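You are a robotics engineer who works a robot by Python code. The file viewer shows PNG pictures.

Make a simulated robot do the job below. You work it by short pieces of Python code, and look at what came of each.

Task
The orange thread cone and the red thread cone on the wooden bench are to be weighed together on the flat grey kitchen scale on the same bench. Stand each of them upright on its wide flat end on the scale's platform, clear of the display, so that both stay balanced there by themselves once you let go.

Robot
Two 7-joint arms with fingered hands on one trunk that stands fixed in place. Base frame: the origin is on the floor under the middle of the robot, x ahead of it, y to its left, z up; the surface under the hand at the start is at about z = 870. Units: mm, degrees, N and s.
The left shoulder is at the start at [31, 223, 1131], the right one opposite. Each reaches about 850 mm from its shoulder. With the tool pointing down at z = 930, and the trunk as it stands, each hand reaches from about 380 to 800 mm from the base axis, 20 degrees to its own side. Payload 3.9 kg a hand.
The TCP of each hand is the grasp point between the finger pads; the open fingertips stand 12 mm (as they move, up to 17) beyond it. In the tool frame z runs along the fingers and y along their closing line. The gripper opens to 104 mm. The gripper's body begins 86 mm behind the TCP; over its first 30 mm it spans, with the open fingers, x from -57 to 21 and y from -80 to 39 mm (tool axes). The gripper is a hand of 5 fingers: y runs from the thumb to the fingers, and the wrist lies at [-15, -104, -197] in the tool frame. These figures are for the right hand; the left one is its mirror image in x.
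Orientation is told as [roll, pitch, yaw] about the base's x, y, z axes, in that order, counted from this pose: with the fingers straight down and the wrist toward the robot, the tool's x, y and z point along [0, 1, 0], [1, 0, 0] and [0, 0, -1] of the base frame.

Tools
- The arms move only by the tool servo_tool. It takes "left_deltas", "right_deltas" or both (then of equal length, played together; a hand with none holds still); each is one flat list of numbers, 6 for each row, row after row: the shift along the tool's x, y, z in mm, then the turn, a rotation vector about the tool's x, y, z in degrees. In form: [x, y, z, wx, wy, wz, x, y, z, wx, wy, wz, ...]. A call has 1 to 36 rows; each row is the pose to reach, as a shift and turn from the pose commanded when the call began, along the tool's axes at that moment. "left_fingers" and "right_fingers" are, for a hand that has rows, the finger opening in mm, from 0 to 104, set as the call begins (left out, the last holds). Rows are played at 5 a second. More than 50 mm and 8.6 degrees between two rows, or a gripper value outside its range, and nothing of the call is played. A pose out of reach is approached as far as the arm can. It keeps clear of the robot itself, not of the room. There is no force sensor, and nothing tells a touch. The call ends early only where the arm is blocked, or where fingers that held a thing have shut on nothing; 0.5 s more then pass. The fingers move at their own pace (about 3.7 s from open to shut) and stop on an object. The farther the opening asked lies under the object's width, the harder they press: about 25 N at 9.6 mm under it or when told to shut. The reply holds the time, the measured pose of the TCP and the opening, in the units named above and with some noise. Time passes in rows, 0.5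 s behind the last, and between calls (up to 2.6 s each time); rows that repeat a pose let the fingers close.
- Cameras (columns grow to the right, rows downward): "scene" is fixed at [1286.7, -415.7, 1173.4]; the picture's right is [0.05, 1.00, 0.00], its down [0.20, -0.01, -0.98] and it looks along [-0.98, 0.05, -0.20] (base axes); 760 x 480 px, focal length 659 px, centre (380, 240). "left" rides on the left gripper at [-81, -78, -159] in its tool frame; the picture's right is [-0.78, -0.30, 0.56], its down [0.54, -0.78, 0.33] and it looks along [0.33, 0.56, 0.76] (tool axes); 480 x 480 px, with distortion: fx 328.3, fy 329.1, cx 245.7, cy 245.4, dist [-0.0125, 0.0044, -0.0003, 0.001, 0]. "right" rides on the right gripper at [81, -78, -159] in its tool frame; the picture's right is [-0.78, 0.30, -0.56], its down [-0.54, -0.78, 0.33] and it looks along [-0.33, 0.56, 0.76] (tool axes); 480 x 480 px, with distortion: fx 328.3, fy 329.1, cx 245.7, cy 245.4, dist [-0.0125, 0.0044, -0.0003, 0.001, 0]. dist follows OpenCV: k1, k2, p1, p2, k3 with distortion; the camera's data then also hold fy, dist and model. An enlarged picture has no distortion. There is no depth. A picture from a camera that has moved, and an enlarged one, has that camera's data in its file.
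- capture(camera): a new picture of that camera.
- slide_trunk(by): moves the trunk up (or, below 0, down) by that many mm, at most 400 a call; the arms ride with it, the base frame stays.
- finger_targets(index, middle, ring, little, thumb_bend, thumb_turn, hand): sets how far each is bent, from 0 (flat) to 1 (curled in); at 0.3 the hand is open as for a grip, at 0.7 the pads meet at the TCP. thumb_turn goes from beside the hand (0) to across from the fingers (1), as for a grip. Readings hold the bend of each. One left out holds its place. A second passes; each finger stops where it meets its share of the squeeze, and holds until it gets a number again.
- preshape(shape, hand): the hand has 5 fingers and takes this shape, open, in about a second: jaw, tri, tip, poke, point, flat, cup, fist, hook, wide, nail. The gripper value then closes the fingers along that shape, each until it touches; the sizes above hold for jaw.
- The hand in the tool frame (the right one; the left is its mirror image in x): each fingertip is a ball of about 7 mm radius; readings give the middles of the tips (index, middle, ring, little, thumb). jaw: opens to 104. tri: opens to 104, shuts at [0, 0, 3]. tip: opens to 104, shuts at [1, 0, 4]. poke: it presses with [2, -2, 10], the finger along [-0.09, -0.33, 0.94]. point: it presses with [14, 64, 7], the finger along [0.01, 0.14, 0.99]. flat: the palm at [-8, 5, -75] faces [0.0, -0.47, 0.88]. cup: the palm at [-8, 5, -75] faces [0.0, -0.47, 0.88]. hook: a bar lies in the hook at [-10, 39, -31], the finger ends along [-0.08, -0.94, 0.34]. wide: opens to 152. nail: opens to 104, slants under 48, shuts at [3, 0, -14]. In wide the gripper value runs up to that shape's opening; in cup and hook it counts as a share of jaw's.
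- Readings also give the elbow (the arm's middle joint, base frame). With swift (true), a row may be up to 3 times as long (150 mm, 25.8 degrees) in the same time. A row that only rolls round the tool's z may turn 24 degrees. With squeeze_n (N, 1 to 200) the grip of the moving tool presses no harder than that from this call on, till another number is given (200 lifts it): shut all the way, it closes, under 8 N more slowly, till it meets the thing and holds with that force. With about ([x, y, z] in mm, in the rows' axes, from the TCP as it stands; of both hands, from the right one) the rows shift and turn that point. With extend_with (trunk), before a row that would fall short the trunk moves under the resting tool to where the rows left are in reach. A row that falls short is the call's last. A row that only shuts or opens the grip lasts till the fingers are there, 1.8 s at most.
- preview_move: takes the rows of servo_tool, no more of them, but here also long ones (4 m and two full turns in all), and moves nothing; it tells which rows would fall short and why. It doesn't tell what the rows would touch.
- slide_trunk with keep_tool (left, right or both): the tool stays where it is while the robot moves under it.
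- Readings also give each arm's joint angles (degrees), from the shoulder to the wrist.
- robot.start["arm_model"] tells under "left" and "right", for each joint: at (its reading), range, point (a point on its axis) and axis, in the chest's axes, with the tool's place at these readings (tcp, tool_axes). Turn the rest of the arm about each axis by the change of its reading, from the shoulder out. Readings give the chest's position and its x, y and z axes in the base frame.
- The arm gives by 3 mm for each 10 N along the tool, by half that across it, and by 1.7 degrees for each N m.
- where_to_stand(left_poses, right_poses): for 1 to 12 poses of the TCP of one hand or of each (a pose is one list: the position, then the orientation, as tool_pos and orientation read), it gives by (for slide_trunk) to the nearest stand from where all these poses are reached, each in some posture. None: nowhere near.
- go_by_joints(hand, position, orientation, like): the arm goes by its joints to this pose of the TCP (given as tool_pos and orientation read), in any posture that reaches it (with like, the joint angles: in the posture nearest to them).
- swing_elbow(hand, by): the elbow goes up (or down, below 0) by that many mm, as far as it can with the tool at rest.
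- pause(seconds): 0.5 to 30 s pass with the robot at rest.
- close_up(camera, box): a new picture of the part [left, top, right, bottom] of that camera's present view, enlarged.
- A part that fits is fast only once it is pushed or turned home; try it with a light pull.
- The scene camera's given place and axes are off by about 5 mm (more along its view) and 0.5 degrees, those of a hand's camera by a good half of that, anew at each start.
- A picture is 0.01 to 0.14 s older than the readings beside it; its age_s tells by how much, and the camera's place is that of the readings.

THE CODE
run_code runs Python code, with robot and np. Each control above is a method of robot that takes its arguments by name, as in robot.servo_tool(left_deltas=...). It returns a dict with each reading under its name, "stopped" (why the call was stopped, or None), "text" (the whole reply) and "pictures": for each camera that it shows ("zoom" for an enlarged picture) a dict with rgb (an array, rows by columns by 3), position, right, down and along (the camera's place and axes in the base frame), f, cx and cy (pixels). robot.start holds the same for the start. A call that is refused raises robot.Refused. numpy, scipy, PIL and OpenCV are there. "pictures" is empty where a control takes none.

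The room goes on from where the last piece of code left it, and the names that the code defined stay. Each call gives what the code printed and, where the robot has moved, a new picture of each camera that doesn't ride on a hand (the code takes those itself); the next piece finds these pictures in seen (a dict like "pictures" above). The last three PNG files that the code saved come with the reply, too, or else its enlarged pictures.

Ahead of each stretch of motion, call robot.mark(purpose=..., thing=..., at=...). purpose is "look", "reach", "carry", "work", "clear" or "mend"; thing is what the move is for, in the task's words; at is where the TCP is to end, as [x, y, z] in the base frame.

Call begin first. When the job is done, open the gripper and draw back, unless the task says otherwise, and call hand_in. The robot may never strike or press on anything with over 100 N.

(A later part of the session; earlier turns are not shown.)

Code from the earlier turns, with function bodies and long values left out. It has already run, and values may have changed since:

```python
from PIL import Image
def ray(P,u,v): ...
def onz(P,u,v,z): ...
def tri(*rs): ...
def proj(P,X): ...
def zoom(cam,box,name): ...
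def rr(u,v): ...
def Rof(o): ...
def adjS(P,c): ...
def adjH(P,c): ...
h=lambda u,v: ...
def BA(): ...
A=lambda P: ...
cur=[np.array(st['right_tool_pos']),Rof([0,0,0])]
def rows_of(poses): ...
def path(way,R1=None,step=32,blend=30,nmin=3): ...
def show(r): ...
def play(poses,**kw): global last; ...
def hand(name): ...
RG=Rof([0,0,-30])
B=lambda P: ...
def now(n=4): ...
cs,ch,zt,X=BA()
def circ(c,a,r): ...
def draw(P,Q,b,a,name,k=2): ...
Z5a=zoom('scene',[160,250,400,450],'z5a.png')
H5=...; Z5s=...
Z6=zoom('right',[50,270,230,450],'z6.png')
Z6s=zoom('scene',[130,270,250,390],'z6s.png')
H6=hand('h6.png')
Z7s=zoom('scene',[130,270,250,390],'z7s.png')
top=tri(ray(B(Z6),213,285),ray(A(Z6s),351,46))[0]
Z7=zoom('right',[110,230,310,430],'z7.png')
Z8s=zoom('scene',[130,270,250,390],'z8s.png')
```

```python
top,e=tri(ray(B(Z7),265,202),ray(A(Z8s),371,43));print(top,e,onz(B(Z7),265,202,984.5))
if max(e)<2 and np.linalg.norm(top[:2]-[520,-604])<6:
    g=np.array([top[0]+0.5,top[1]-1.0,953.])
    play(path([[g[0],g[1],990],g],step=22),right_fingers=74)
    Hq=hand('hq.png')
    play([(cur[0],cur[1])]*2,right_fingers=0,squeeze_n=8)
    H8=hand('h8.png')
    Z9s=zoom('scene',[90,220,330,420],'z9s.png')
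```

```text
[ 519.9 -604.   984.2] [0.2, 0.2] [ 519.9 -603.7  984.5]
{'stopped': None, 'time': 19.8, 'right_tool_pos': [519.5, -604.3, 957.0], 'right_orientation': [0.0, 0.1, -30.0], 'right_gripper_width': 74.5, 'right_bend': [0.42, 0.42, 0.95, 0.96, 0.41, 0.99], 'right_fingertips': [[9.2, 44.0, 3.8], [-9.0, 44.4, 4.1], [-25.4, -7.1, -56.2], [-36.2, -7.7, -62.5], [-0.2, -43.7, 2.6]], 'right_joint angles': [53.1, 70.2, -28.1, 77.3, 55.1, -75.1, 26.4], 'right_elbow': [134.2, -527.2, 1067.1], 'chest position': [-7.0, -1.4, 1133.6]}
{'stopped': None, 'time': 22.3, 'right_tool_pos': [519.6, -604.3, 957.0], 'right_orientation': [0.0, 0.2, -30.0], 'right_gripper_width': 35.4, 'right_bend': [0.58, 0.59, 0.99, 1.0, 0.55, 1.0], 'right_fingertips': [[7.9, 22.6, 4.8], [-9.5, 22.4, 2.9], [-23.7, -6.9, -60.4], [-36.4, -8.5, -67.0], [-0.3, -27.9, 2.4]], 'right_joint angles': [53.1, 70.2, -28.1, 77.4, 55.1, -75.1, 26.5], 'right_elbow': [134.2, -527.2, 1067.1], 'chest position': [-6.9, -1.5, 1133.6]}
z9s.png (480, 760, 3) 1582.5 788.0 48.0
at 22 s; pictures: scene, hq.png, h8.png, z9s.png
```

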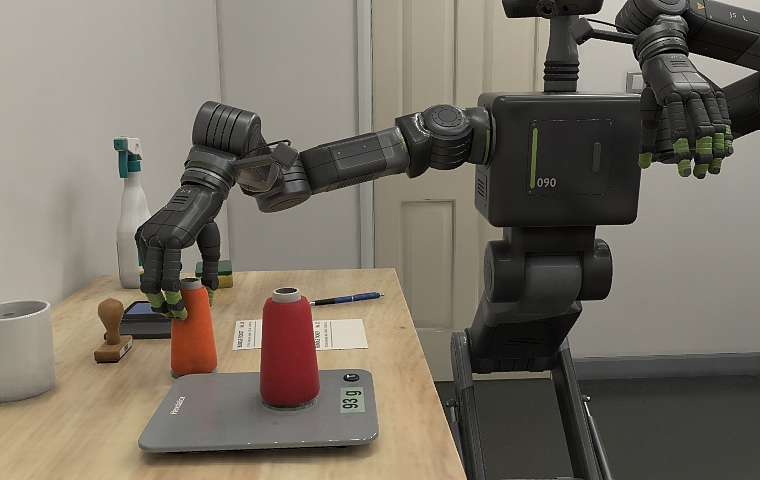

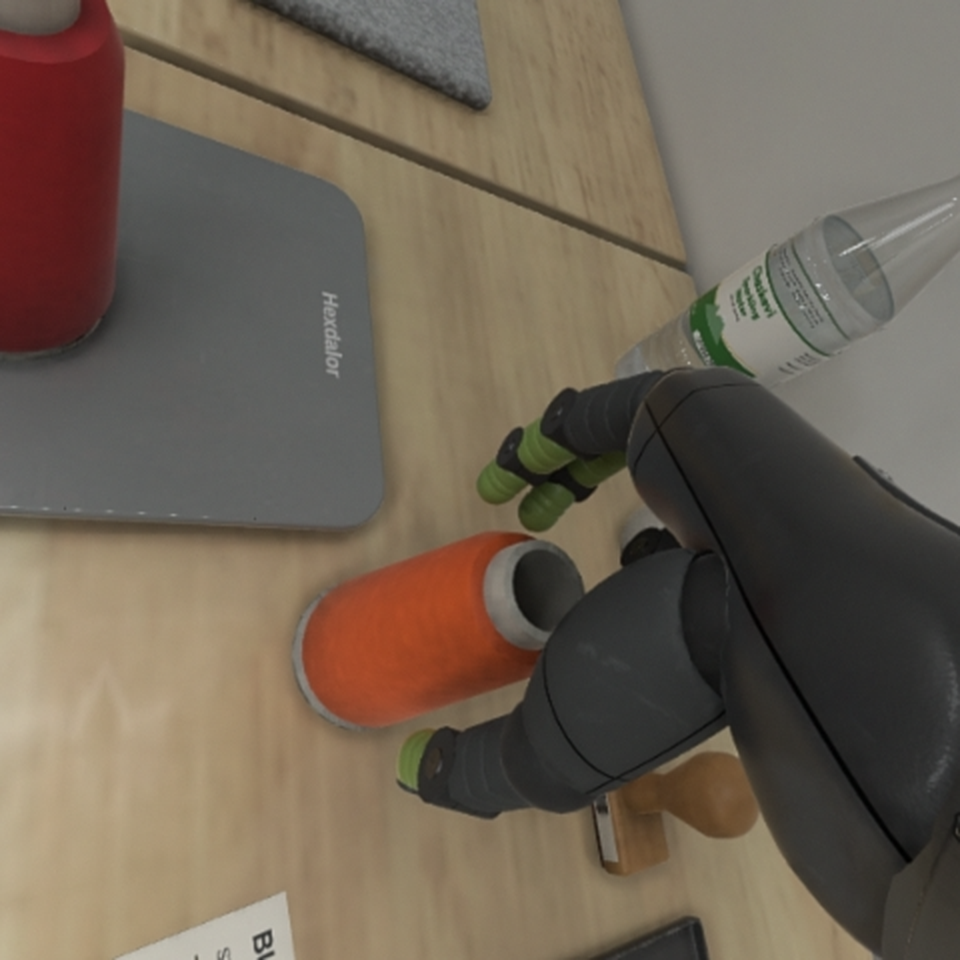

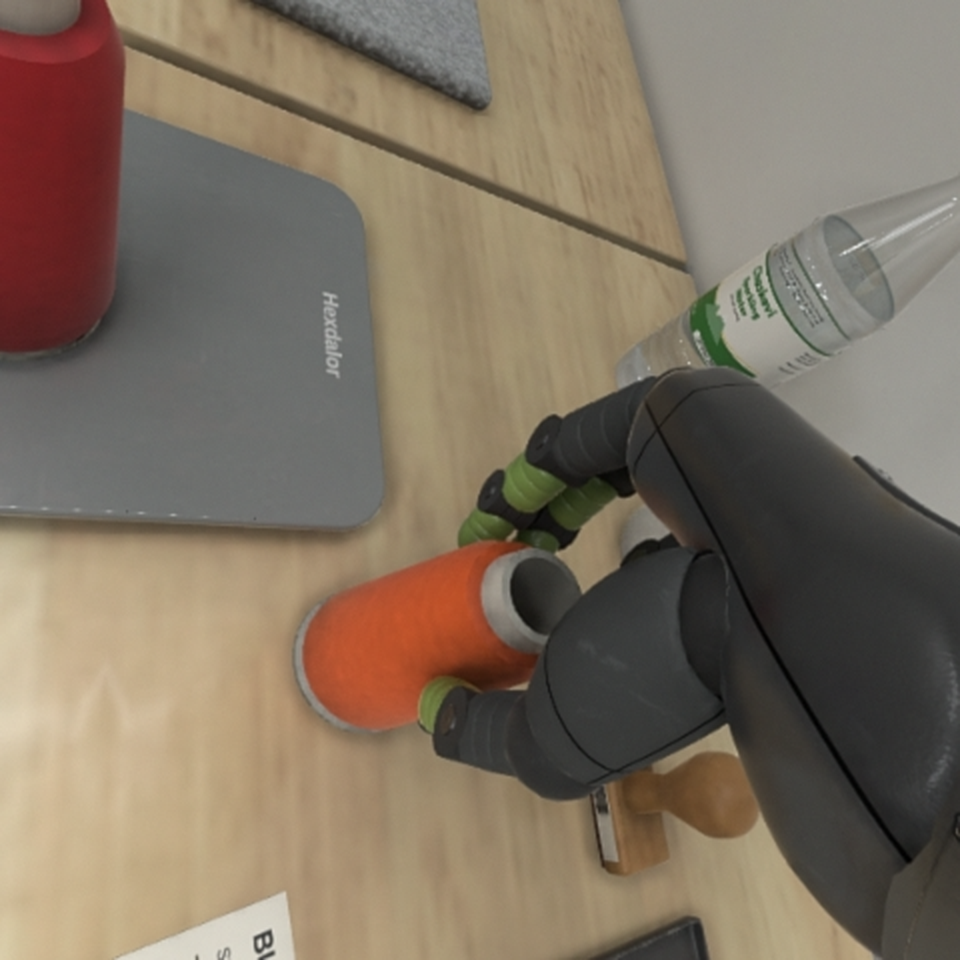

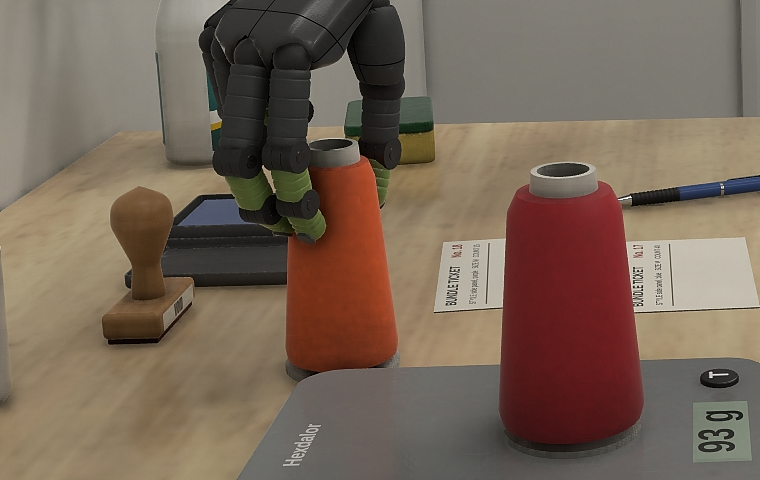

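```python
print('red now',onz(A(Z9s),563,170,1003.3))
g_or=np.array(last['right_tool_pos']);gc_or=cur[0].copy()
robot.mark(purpose='carry',thing='orange thread cone',at=[644,-559,975])
ps=path([[cur[0][0],cur[0][1],1008],[644,-559,1008],[644,-559,982]],step=32,blend=24)
pv=robot.preview_move(right_deltas=rows_of(ps+[([644,-559,971],RG),([644,-559,1050],RG)]))['text'];print(len(ps),pv)
if pv.startswith('every row'):
    play(ps)
    H9=hand('h9.png')
    Z10s=zoom('scene',[130,250,390,450],'z10s.png')
    Z10t=robot.close_up(camera='scene',box=[150,265,270,415])['pictures']['zoom']
    b=np.array(last['right_tool_pos'])+[-1.5,1,zt-g_or[2]];print(b)
    draw(Z10t,A(Z10t),b,[0,0,1],'o2.png')
```

```text
red now [ 645.6 -478.4 1003.3]
10 every row is in reach
right fingertips at the last pose, as now bent (base frame): [[667.0, -562.0, 1048.0], [658.0, -576.0, 1049.0], [626.0, -575.0, 1113.0], [619.0, -585.0, 1119.0], [618.0, -543.0, 1049.0]]
{'stopped': None, 'time': 24.8, 'right_tool_pos': [644.8, -557.7, 985.2], 'right_orientation': [0.0, 0.1, -30.0], 'right_gripper_width': 29.6, 'right_bend': [0.6, 0.6, 1.0, 1.0, 0.56, 1.0], 'right_fingertips': [[9.2, 20.5, 4.2], [-8.4, 20.5, 3.8], [-24.9, -4.3, -65.7], [-36.8, -6.8, -70.2], [0.2, -27.0, 2.9]], 'right_joint angles': [79.1, 44.7, -35.4, 46.8, 38.2, -76.5, 17.9], 'right_elbow': [266.0, -446.0, 1083.6], 'chest position': [-6.6, -3.2, 1134.9]}
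z10s.png (480, 760, 3) 1582.5 668.0 -24.0
[ 643.3 -556.7  898. ]
at 25 s; pictures: scene, h9.png, z10s.png, o2.png
```

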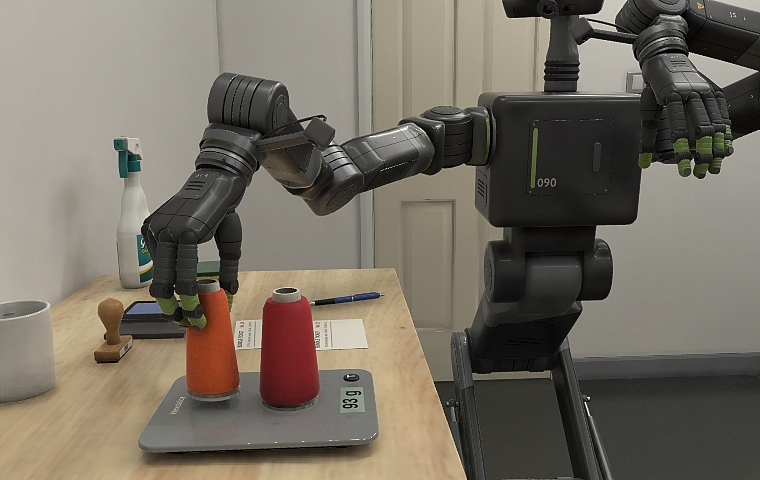

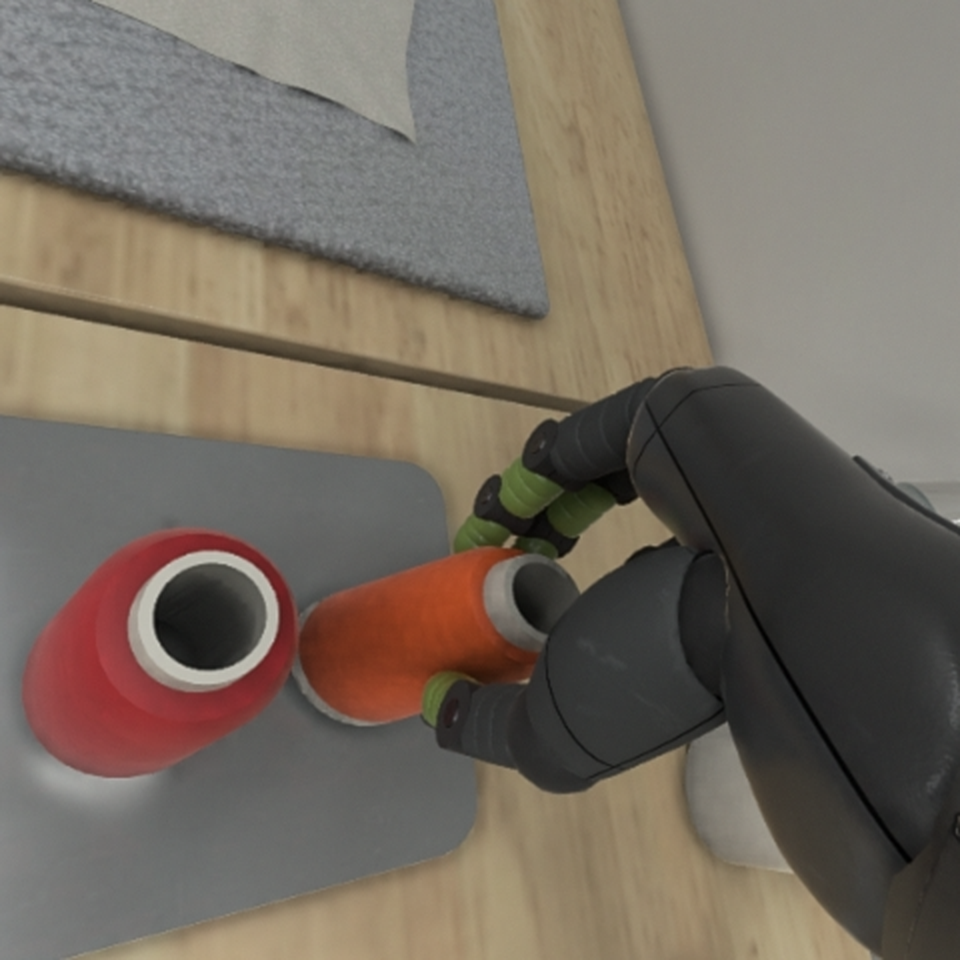

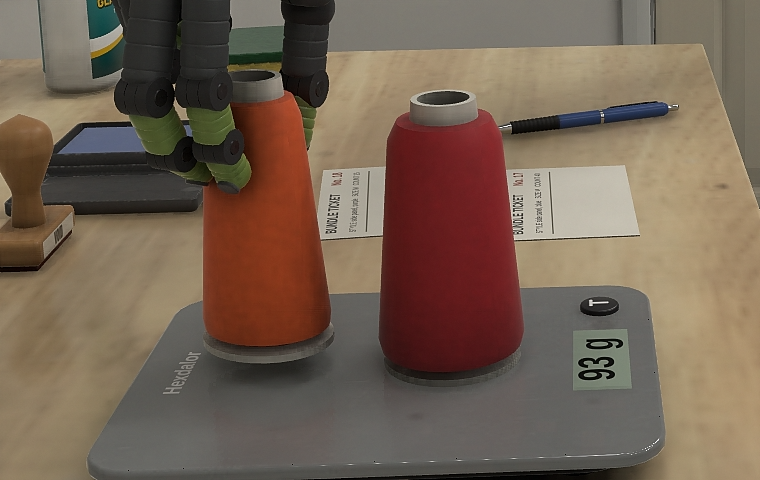

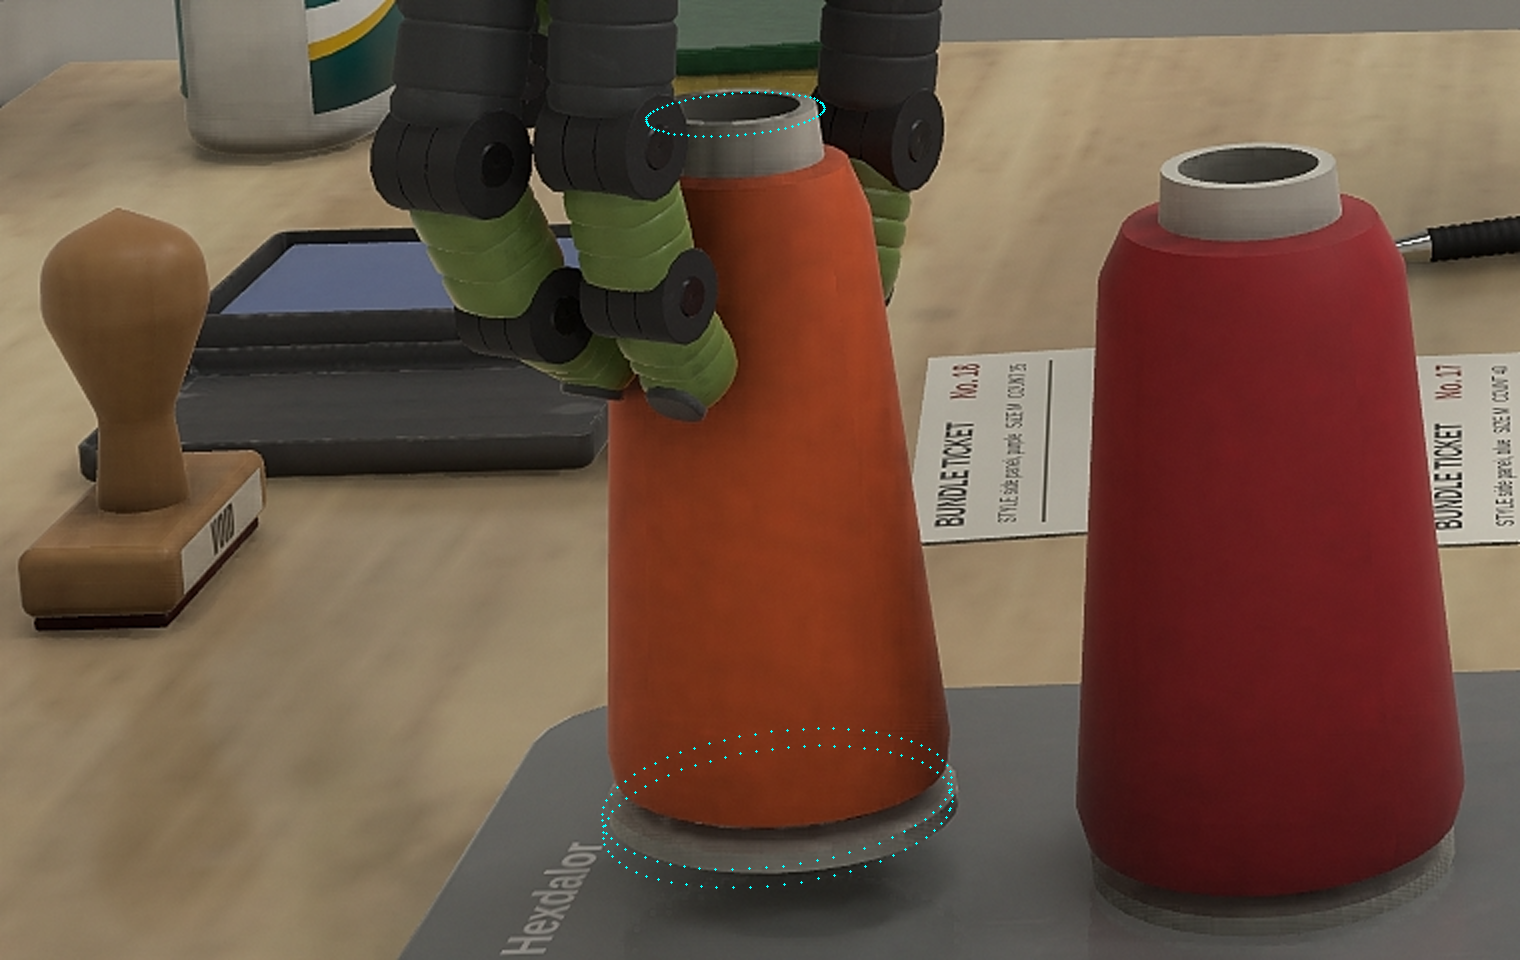

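```python
play(path([cur[0]+[0,0,-11]],nmin=4))
H10=hand('h10.png')
Z11s=zoom('scene',[130,250,390,450],'z11s.png')
```

```text
{'stopped': None, 'time': 25.8, 'right_tool_pos': [644.2, -557.4, 972.8], 'right_orientation': [0.0, 0.1, -30.0], 'right_gripper_width': 29.6, 'right_bend': [0.6, 0.6, 1.0, 1.0, 0.56, 1.0], 'right_fingertips': [[9.2, 20.5, 4.2], [-8.4, 20.5, 3.8], [-24.9, -4.3, -65.7], [-36.8, -6.8, -70.2], [0.2, -27.0, 2.9]], 'right_joint angles': [77.2, 45.2, -35.0, 48.0, 38.4, -75.7, 18.5], 'right_elbow': [264.9, -450.2, 1076.9], 'chest position': [-6.6, -3.2, 1134.9]}
z11s.png (480, 760, 3) 1582.5 668.0 -24.0
at 26 s; pictures: scene, h10.png, z11s.png
```

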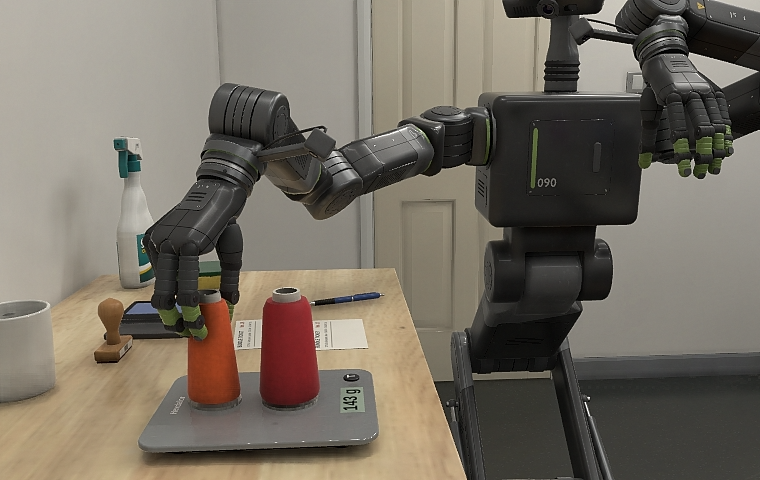

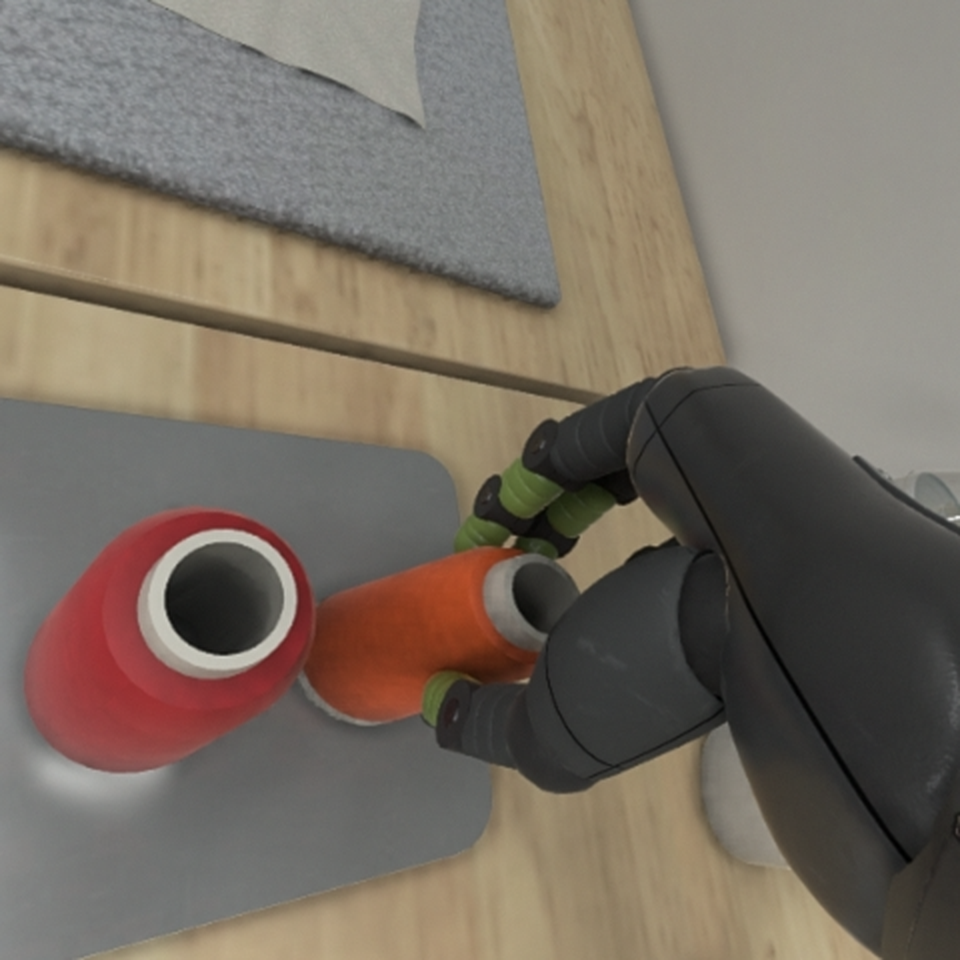

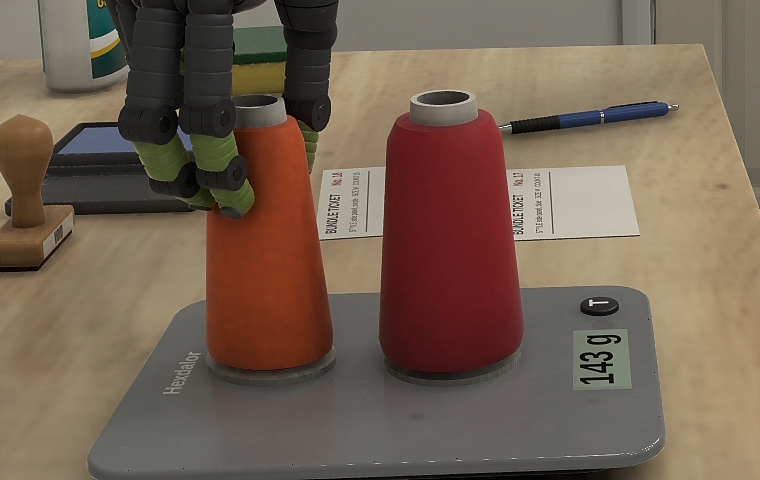

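```python
robot.mark(purpose='clear',thing='orange thread cone',at=[545,-505,1110])
play([(cur[0],cur[1])],right_fingers=78)
if last['right_gripper_width']>66:
    ps=path([[cur[0][0],cur[0][1],1060],[545,-505,1110]],step=40,blend=35)
    print(robot.preview_move(right_deltas=rows_of(ps))['text'])
    play(ps,right_fingers=104)
H11=hand('h11.png')
Z12s=zoom('scene',[130,260,390,460],'z12s.png')
```

```text
{'stopped': None, 'time': 27.5, 'right_tool_pos': [644.0, -557.7, 972.8], 'right_orientation': [0.0, 0.2, -30.0], 'right_gripper_width': 80.3, 'right_bend': [0.4, 0.4, 0.96, 0.97, 0.39, 0.99], 'right_fingertips': [[9.4, 45.1, 4.4], [-8.5, 46.0, 4.3], [-24.8, -6.2, -57.3], [-38.0, -8.9, -62.7], [-0.4, -47.1, 3.4]], 'right_joint angles': [77.3, 45.2, -35.0, 47.9, 38.4, -75.7, 18.5], 'right_elbow': [265.9, -447.1, 1079.1], 'chest position': [-6.7, -3.2, 1134.9]}
every row is in reach
right fingertips at the last pose, as now bent (base frame): [[588.0, -518.0, 1108.0], [580.0, -534.0, 1108.0], [527.0, -522.0, 1169.0], [519.0, -532.0, 1175.0], [504.0, -480.0, 1109.0]]
{'stopped': None, 'time': 30.1, 'right_tool_pos': [545.2, -502.1, 1113.4], 'right_orientation': [0.0, 0.2, -30.0], 'right_gripper_width': 97.0, 'right_bend': [0.3, 0.3, 0.95, 0.96, 0.34, 0.97], 'right_fingertips': [[8.4, 59.6, 3.1], [-8.6, 58.6, 3.3], [-24.7, -6.6, -55.8], [-35.9, -9.6, -61.8], [-0.3, -59.4, 1.6]], 'right_joint angles': [82.3, 55.4, -32.4, 79.1, 44.9, -103.7, 29.2], 'right_elbow': [223.3, -485.5, 1106.7], 'chest position': [-6.8, -0.7, 1132.1]}
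z12s.png (480, 760, 3) 1582.5 668.0 -48.0
at 31 s; pictures: scene, h11.png, z12s.png
```

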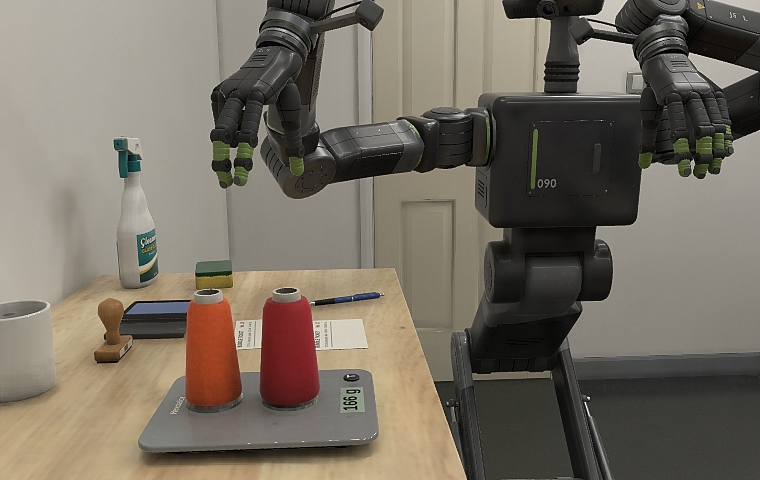

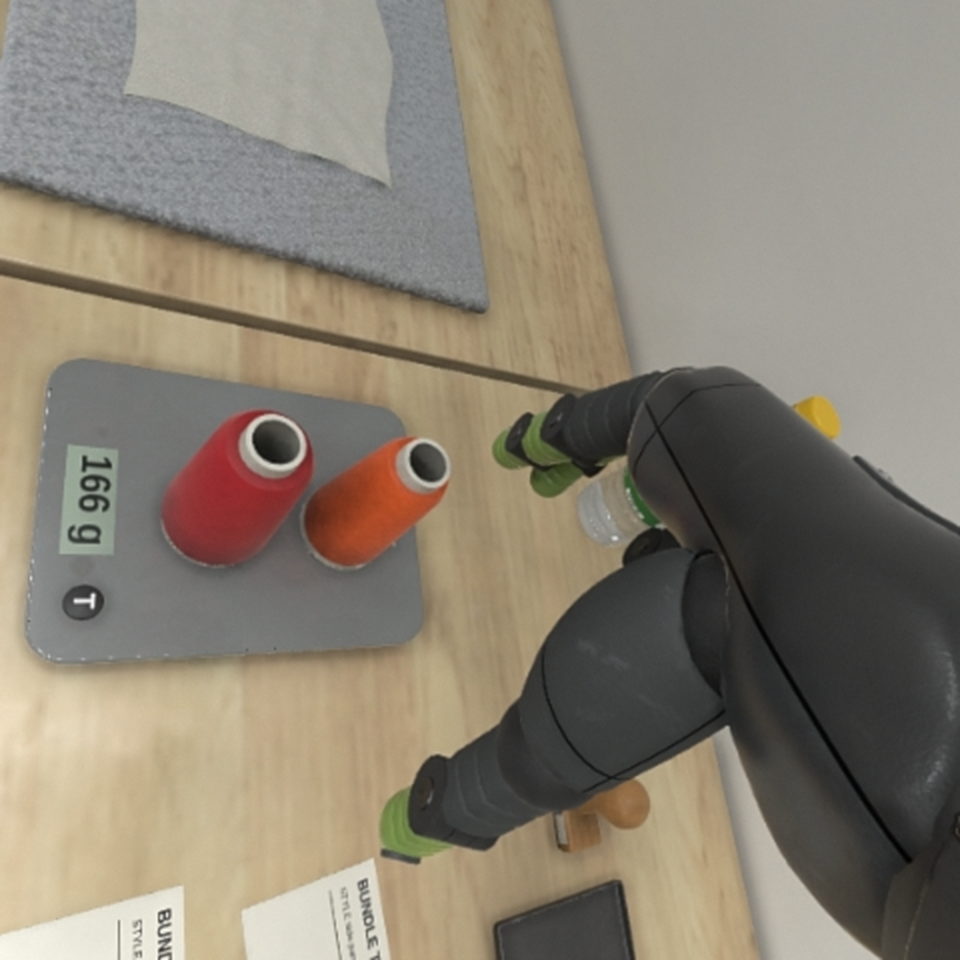

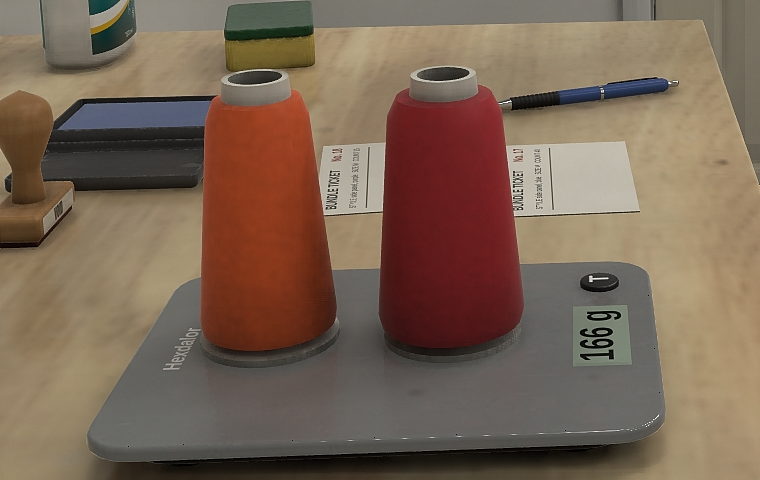

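Request:
hand_in()

```text
Handed in.
```

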